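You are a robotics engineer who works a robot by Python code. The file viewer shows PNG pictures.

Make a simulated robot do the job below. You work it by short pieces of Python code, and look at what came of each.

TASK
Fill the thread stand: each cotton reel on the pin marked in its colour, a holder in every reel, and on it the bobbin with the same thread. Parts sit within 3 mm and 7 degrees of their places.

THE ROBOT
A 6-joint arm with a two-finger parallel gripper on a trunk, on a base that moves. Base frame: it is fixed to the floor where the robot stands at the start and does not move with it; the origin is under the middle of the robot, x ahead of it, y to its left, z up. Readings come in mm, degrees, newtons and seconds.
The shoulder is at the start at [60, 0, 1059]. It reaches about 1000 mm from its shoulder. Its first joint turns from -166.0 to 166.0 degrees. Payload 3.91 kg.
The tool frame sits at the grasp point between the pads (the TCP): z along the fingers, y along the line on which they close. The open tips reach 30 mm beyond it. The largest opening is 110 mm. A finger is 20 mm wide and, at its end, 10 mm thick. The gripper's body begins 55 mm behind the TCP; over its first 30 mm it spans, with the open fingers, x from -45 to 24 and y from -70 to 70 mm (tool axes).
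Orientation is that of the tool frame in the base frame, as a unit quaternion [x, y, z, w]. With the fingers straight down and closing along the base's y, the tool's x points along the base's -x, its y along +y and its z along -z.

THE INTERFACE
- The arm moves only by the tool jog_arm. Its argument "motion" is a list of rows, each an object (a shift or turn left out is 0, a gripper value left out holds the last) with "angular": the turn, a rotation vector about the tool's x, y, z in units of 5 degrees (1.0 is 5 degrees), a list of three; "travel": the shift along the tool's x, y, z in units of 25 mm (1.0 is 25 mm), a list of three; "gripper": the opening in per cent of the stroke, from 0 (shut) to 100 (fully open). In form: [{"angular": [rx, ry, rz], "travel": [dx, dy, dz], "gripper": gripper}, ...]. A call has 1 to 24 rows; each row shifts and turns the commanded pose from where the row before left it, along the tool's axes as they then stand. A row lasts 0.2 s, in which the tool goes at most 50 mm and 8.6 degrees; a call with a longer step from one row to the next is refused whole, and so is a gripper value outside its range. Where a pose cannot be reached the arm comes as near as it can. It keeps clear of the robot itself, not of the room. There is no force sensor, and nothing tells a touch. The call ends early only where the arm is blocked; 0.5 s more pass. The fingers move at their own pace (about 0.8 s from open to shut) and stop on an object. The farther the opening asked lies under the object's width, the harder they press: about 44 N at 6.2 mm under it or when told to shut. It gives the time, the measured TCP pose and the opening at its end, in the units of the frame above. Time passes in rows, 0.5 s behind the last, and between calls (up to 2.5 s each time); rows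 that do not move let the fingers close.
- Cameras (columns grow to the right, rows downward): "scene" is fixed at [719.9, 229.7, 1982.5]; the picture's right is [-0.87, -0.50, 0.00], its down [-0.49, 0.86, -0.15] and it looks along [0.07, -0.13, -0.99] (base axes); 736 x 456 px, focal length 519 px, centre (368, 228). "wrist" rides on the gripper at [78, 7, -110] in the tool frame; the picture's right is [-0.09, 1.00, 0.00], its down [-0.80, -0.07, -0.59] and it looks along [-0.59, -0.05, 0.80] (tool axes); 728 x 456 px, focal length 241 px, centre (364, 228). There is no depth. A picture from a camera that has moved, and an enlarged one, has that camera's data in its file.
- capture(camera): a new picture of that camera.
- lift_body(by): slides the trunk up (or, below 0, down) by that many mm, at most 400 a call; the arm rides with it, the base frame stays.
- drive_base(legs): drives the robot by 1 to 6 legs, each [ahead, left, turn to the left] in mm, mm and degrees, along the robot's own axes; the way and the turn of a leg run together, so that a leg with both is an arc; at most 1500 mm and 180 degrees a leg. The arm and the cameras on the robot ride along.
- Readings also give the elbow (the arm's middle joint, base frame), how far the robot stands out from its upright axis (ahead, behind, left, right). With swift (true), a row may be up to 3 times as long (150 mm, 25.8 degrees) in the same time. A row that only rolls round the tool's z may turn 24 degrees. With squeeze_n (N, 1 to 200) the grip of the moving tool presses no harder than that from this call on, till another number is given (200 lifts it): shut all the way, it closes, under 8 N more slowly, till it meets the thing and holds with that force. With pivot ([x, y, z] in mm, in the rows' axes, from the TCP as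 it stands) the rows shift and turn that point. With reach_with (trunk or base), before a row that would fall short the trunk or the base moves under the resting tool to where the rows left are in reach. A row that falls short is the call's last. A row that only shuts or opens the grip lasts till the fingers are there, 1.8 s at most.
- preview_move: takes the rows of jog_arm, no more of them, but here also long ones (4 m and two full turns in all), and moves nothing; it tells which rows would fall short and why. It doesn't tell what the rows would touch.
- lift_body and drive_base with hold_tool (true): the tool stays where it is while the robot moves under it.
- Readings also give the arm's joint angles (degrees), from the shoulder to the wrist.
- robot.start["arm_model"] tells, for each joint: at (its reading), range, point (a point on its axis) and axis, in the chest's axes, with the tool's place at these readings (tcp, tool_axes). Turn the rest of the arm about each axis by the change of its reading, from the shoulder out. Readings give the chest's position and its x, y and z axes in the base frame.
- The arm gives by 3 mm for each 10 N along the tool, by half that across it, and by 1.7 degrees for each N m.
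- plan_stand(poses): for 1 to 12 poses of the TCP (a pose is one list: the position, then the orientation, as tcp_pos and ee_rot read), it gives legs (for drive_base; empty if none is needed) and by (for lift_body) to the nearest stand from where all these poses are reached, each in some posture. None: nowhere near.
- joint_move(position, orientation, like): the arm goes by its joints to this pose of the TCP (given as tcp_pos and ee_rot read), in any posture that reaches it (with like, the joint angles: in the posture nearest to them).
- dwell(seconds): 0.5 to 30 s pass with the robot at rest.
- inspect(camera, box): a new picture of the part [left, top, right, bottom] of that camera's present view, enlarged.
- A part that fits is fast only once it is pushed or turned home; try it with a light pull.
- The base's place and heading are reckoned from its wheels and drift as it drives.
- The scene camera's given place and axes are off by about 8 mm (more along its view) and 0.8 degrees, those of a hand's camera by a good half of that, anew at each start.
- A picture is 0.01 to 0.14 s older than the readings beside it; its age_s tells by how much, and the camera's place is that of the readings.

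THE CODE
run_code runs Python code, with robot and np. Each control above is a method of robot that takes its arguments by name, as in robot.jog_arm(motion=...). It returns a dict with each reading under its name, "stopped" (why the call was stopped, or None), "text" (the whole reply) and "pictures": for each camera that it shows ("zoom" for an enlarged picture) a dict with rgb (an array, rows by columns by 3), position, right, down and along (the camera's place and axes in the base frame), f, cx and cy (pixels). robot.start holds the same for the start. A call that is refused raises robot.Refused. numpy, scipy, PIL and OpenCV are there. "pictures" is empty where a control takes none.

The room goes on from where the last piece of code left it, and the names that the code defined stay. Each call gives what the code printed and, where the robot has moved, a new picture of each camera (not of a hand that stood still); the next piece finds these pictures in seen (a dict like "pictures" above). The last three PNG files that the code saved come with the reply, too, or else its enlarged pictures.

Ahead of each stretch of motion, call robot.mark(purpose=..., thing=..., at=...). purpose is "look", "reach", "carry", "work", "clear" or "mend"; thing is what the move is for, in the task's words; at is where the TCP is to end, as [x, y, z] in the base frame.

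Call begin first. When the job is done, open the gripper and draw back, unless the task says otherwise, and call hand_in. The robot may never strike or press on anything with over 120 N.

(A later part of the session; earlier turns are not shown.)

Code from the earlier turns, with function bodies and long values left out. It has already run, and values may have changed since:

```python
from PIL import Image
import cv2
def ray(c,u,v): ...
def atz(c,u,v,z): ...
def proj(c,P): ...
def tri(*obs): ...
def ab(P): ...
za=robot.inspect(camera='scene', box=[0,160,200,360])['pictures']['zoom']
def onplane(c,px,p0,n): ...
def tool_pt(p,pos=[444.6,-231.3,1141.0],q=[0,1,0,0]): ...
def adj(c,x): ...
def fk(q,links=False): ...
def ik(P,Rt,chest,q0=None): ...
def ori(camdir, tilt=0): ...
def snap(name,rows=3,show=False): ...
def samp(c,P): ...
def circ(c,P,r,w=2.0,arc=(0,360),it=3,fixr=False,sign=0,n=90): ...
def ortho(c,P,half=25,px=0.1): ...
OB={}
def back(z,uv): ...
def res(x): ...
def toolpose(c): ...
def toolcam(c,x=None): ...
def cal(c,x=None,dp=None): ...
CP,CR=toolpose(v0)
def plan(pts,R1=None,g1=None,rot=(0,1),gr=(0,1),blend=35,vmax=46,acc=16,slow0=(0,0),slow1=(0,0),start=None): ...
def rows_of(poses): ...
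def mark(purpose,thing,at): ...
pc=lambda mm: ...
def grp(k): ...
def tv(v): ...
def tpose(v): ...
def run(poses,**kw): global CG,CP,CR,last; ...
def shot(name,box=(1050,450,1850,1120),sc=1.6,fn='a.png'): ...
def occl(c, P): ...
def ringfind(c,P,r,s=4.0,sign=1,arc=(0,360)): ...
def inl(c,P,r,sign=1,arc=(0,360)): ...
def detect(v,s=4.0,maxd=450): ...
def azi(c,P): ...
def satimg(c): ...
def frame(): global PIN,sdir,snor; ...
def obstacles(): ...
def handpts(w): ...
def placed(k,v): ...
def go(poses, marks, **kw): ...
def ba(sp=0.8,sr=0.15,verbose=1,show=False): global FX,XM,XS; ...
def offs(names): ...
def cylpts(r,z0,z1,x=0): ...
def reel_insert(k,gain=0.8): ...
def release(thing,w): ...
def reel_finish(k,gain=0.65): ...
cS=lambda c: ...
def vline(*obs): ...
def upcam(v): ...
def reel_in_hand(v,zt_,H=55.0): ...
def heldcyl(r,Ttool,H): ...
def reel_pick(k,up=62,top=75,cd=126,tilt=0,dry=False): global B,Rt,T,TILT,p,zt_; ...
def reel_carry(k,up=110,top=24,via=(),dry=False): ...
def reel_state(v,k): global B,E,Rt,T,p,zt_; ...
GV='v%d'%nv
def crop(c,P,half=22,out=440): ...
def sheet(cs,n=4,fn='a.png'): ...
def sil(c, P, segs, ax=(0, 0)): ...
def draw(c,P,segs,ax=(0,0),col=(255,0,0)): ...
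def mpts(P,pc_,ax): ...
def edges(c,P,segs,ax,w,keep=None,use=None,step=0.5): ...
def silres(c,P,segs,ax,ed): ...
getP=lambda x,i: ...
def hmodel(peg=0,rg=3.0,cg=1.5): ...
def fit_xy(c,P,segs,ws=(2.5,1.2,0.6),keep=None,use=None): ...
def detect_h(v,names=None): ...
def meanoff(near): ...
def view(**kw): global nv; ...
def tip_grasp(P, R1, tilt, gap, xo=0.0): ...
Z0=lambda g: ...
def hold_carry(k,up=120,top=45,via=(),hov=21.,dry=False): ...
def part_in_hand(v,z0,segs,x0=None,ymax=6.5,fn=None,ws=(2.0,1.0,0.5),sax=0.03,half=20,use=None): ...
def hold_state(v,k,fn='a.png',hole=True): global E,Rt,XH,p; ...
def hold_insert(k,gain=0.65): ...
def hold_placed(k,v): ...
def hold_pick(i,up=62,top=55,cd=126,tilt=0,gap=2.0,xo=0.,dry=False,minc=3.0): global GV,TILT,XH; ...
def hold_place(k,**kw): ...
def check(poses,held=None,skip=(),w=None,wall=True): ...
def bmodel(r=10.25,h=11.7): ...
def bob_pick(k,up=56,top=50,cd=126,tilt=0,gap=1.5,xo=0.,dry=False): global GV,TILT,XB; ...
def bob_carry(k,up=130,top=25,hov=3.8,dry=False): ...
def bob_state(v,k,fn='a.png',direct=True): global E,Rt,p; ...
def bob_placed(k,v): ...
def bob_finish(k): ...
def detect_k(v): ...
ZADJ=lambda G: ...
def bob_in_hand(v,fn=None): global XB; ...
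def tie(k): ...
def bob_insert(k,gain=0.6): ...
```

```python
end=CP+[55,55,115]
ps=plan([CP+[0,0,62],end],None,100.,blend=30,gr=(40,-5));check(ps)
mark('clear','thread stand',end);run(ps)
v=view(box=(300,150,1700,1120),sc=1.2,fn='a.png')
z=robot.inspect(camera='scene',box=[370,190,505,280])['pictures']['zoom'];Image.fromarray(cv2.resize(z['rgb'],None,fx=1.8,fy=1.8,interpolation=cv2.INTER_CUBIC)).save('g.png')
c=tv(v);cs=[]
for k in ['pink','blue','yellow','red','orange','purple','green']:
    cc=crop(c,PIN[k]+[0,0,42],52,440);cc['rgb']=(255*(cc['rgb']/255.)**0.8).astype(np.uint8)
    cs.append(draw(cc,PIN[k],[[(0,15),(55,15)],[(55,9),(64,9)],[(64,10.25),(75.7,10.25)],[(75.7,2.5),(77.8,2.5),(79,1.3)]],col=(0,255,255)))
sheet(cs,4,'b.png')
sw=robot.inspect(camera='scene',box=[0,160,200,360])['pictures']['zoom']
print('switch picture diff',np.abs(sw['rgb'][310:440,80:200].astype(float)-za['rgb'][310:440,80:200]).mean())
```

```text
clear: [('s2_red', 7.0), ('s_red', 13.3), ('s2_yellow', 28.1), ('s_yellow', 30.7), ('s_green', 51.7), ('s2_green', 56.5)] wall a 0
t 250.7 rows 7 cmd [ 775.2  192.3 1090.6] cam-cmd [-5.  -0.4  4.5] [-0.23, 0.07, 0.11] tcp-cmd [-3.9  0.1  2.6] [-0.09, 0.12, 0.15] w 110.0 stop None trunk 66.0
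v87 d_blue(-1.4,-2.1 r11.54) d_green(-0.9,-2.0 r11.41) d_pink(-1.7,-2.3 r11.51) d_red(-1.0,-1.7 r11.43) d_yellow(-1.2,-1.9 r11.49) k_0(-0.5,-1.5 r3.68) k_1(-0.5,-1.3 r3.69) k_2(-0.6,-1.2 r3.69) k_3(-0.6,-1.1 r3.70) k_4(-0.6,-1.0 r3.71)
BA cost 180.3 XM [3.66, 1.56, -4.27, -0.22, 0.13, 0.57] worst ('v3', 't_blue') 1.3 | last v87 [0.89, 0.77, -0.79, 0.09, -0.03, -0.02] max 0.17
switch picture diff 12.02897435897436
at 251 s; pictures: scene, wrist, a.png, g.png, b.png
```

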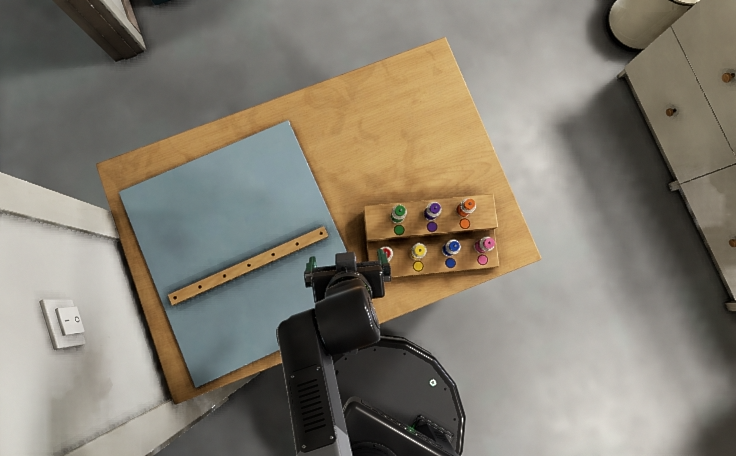

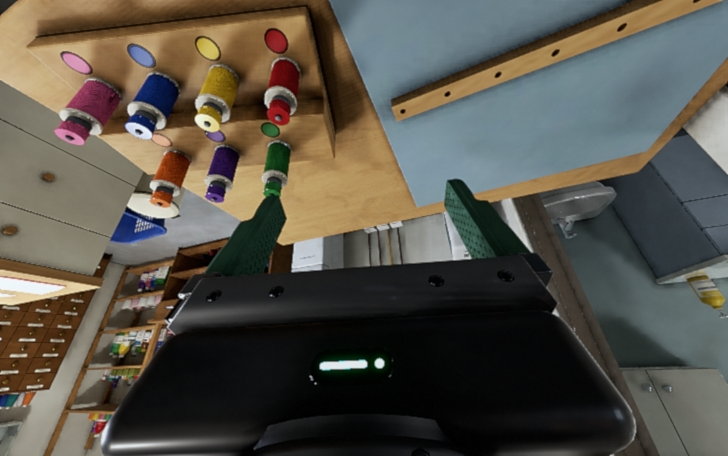

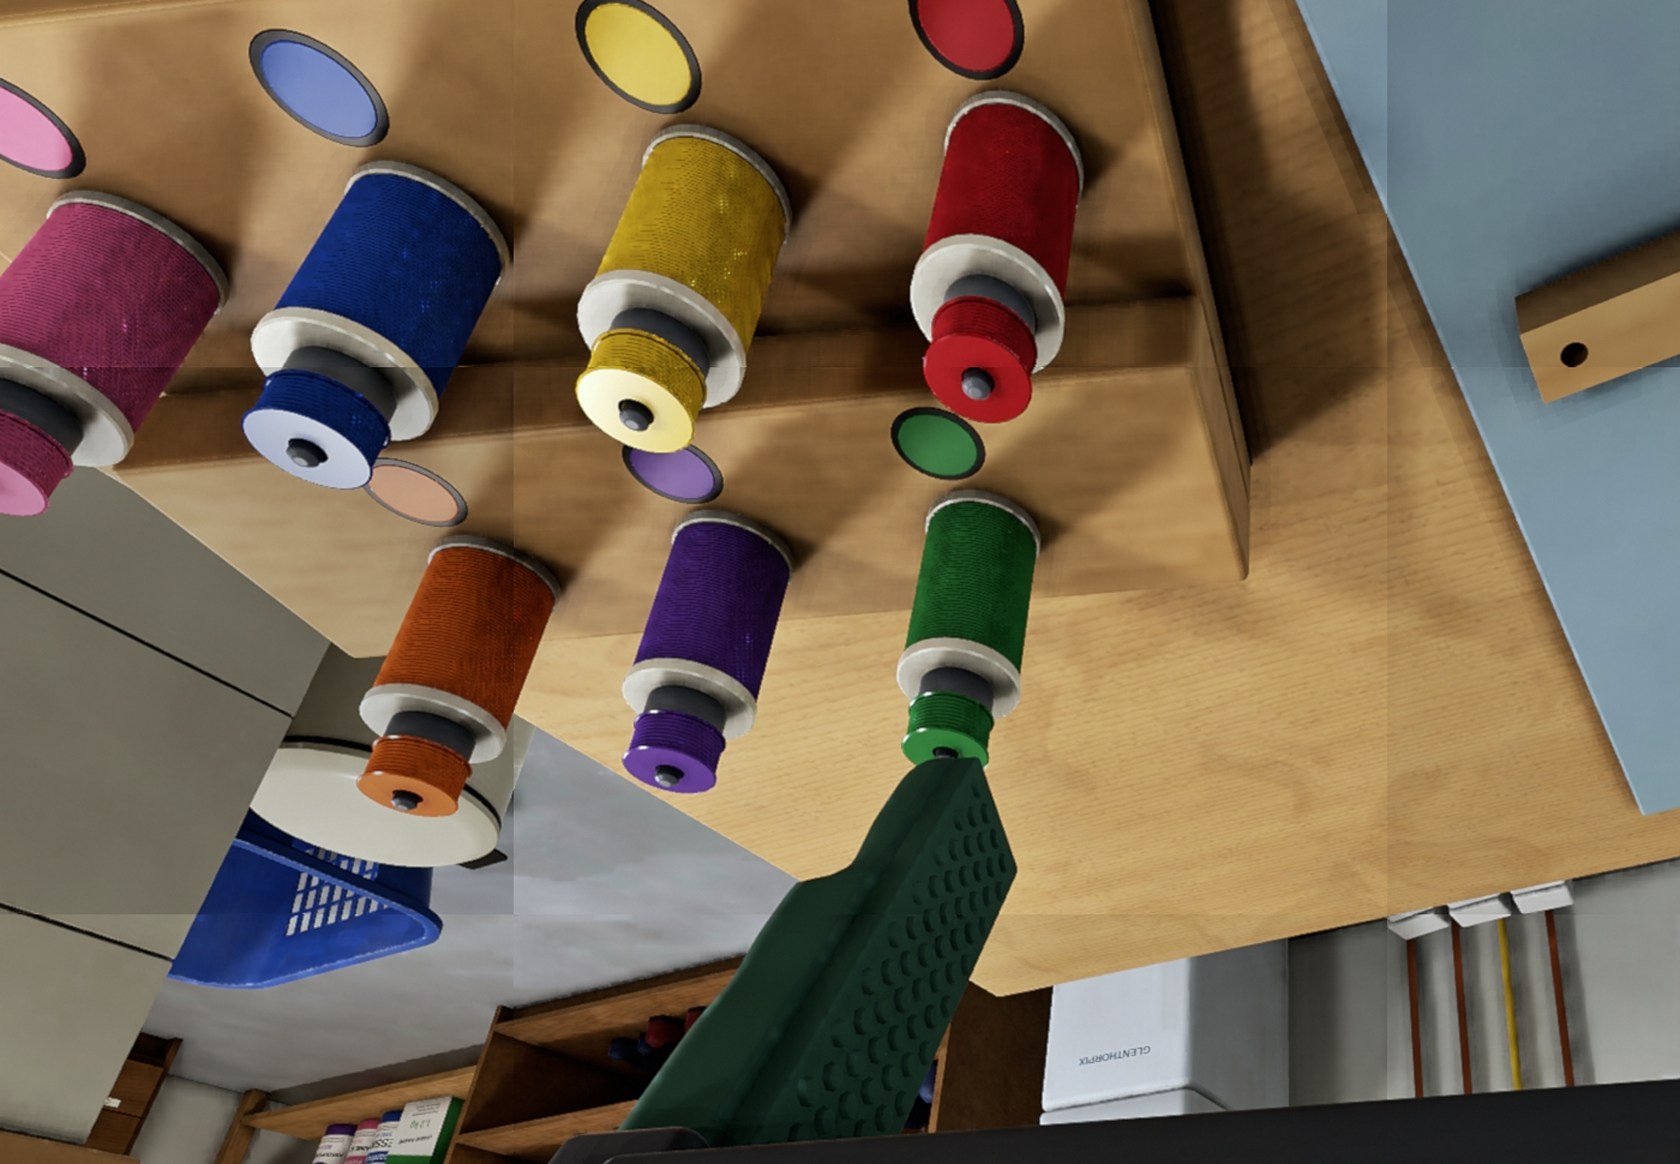

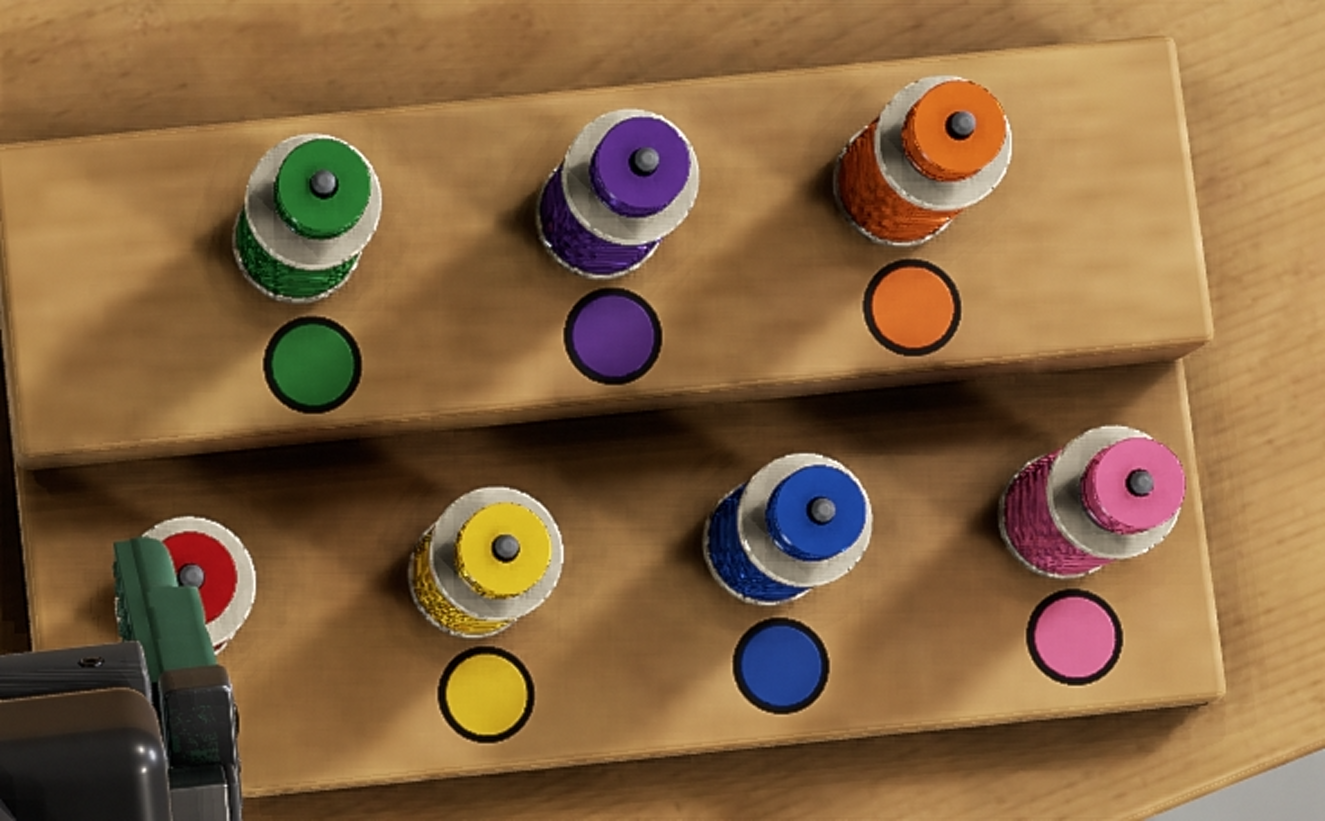

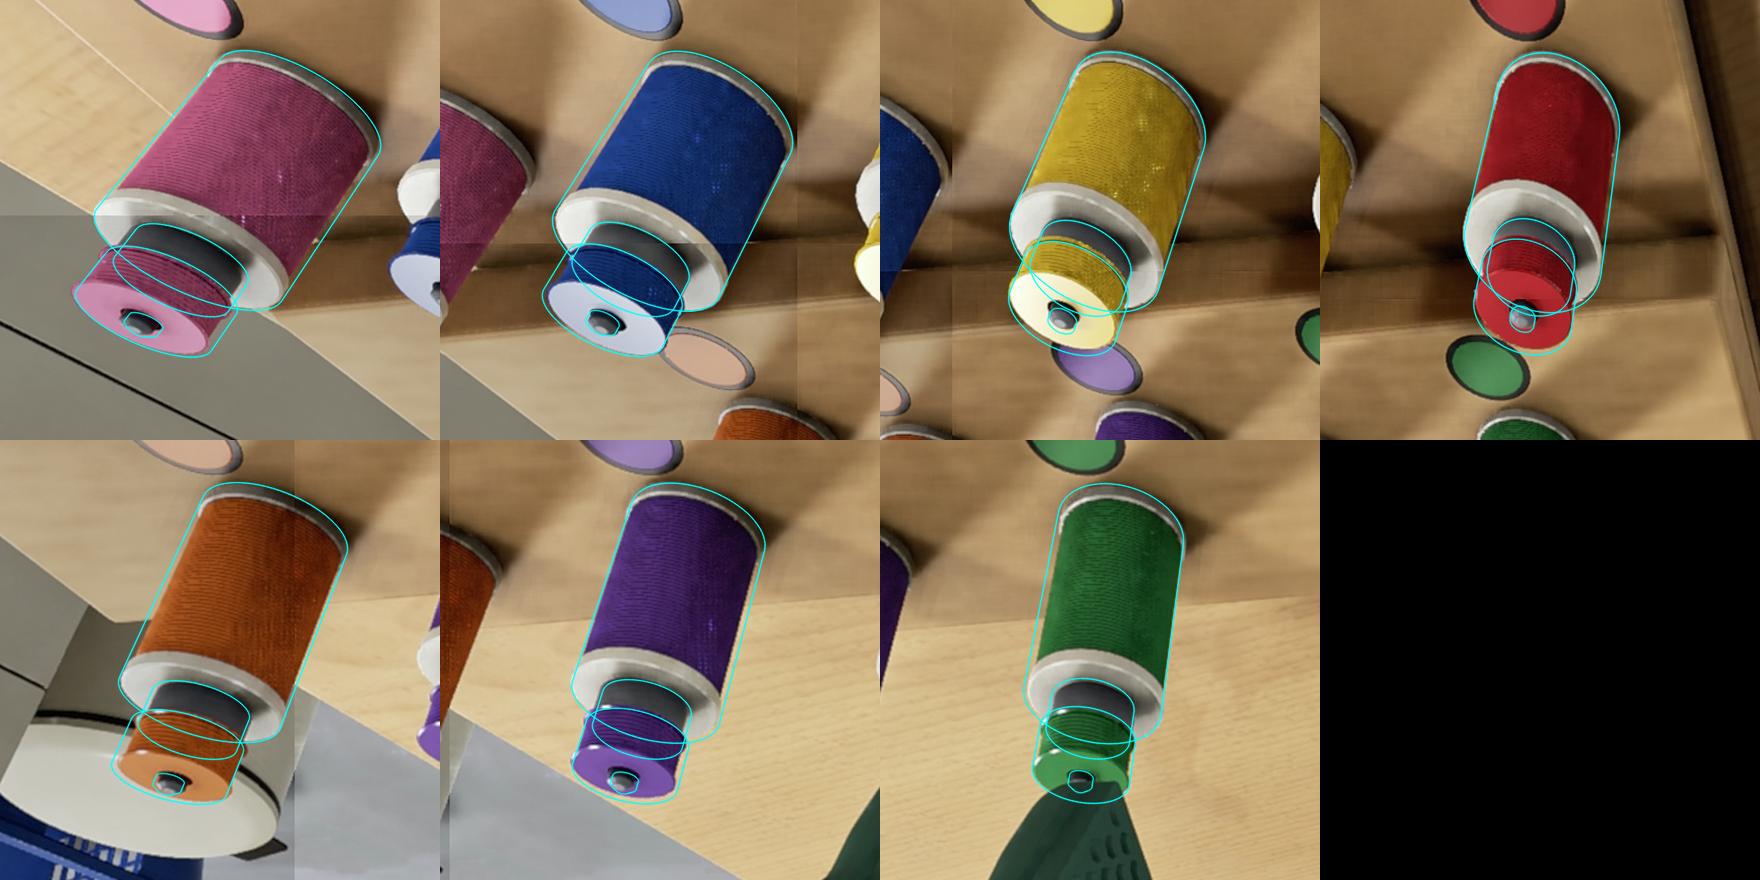

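```python
Image.fromarray(cv2.resize(np.hstack([za['rgb'][300:450,70:210],sw['rgb'][300:450,70:210]]),None,fx=4,fy=4,interpolation=cv2.INTER_CUBIC)).save('a.png')
```

```text
at 251 s; pictures: a.png
```

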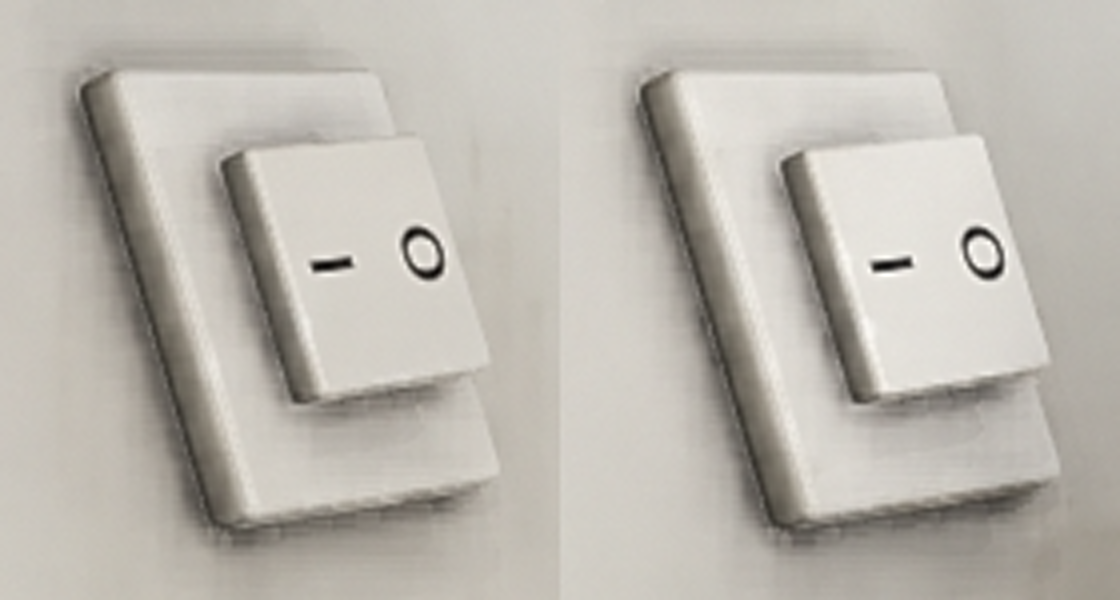

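Request:
hand_in()

```text
Handed in.
```

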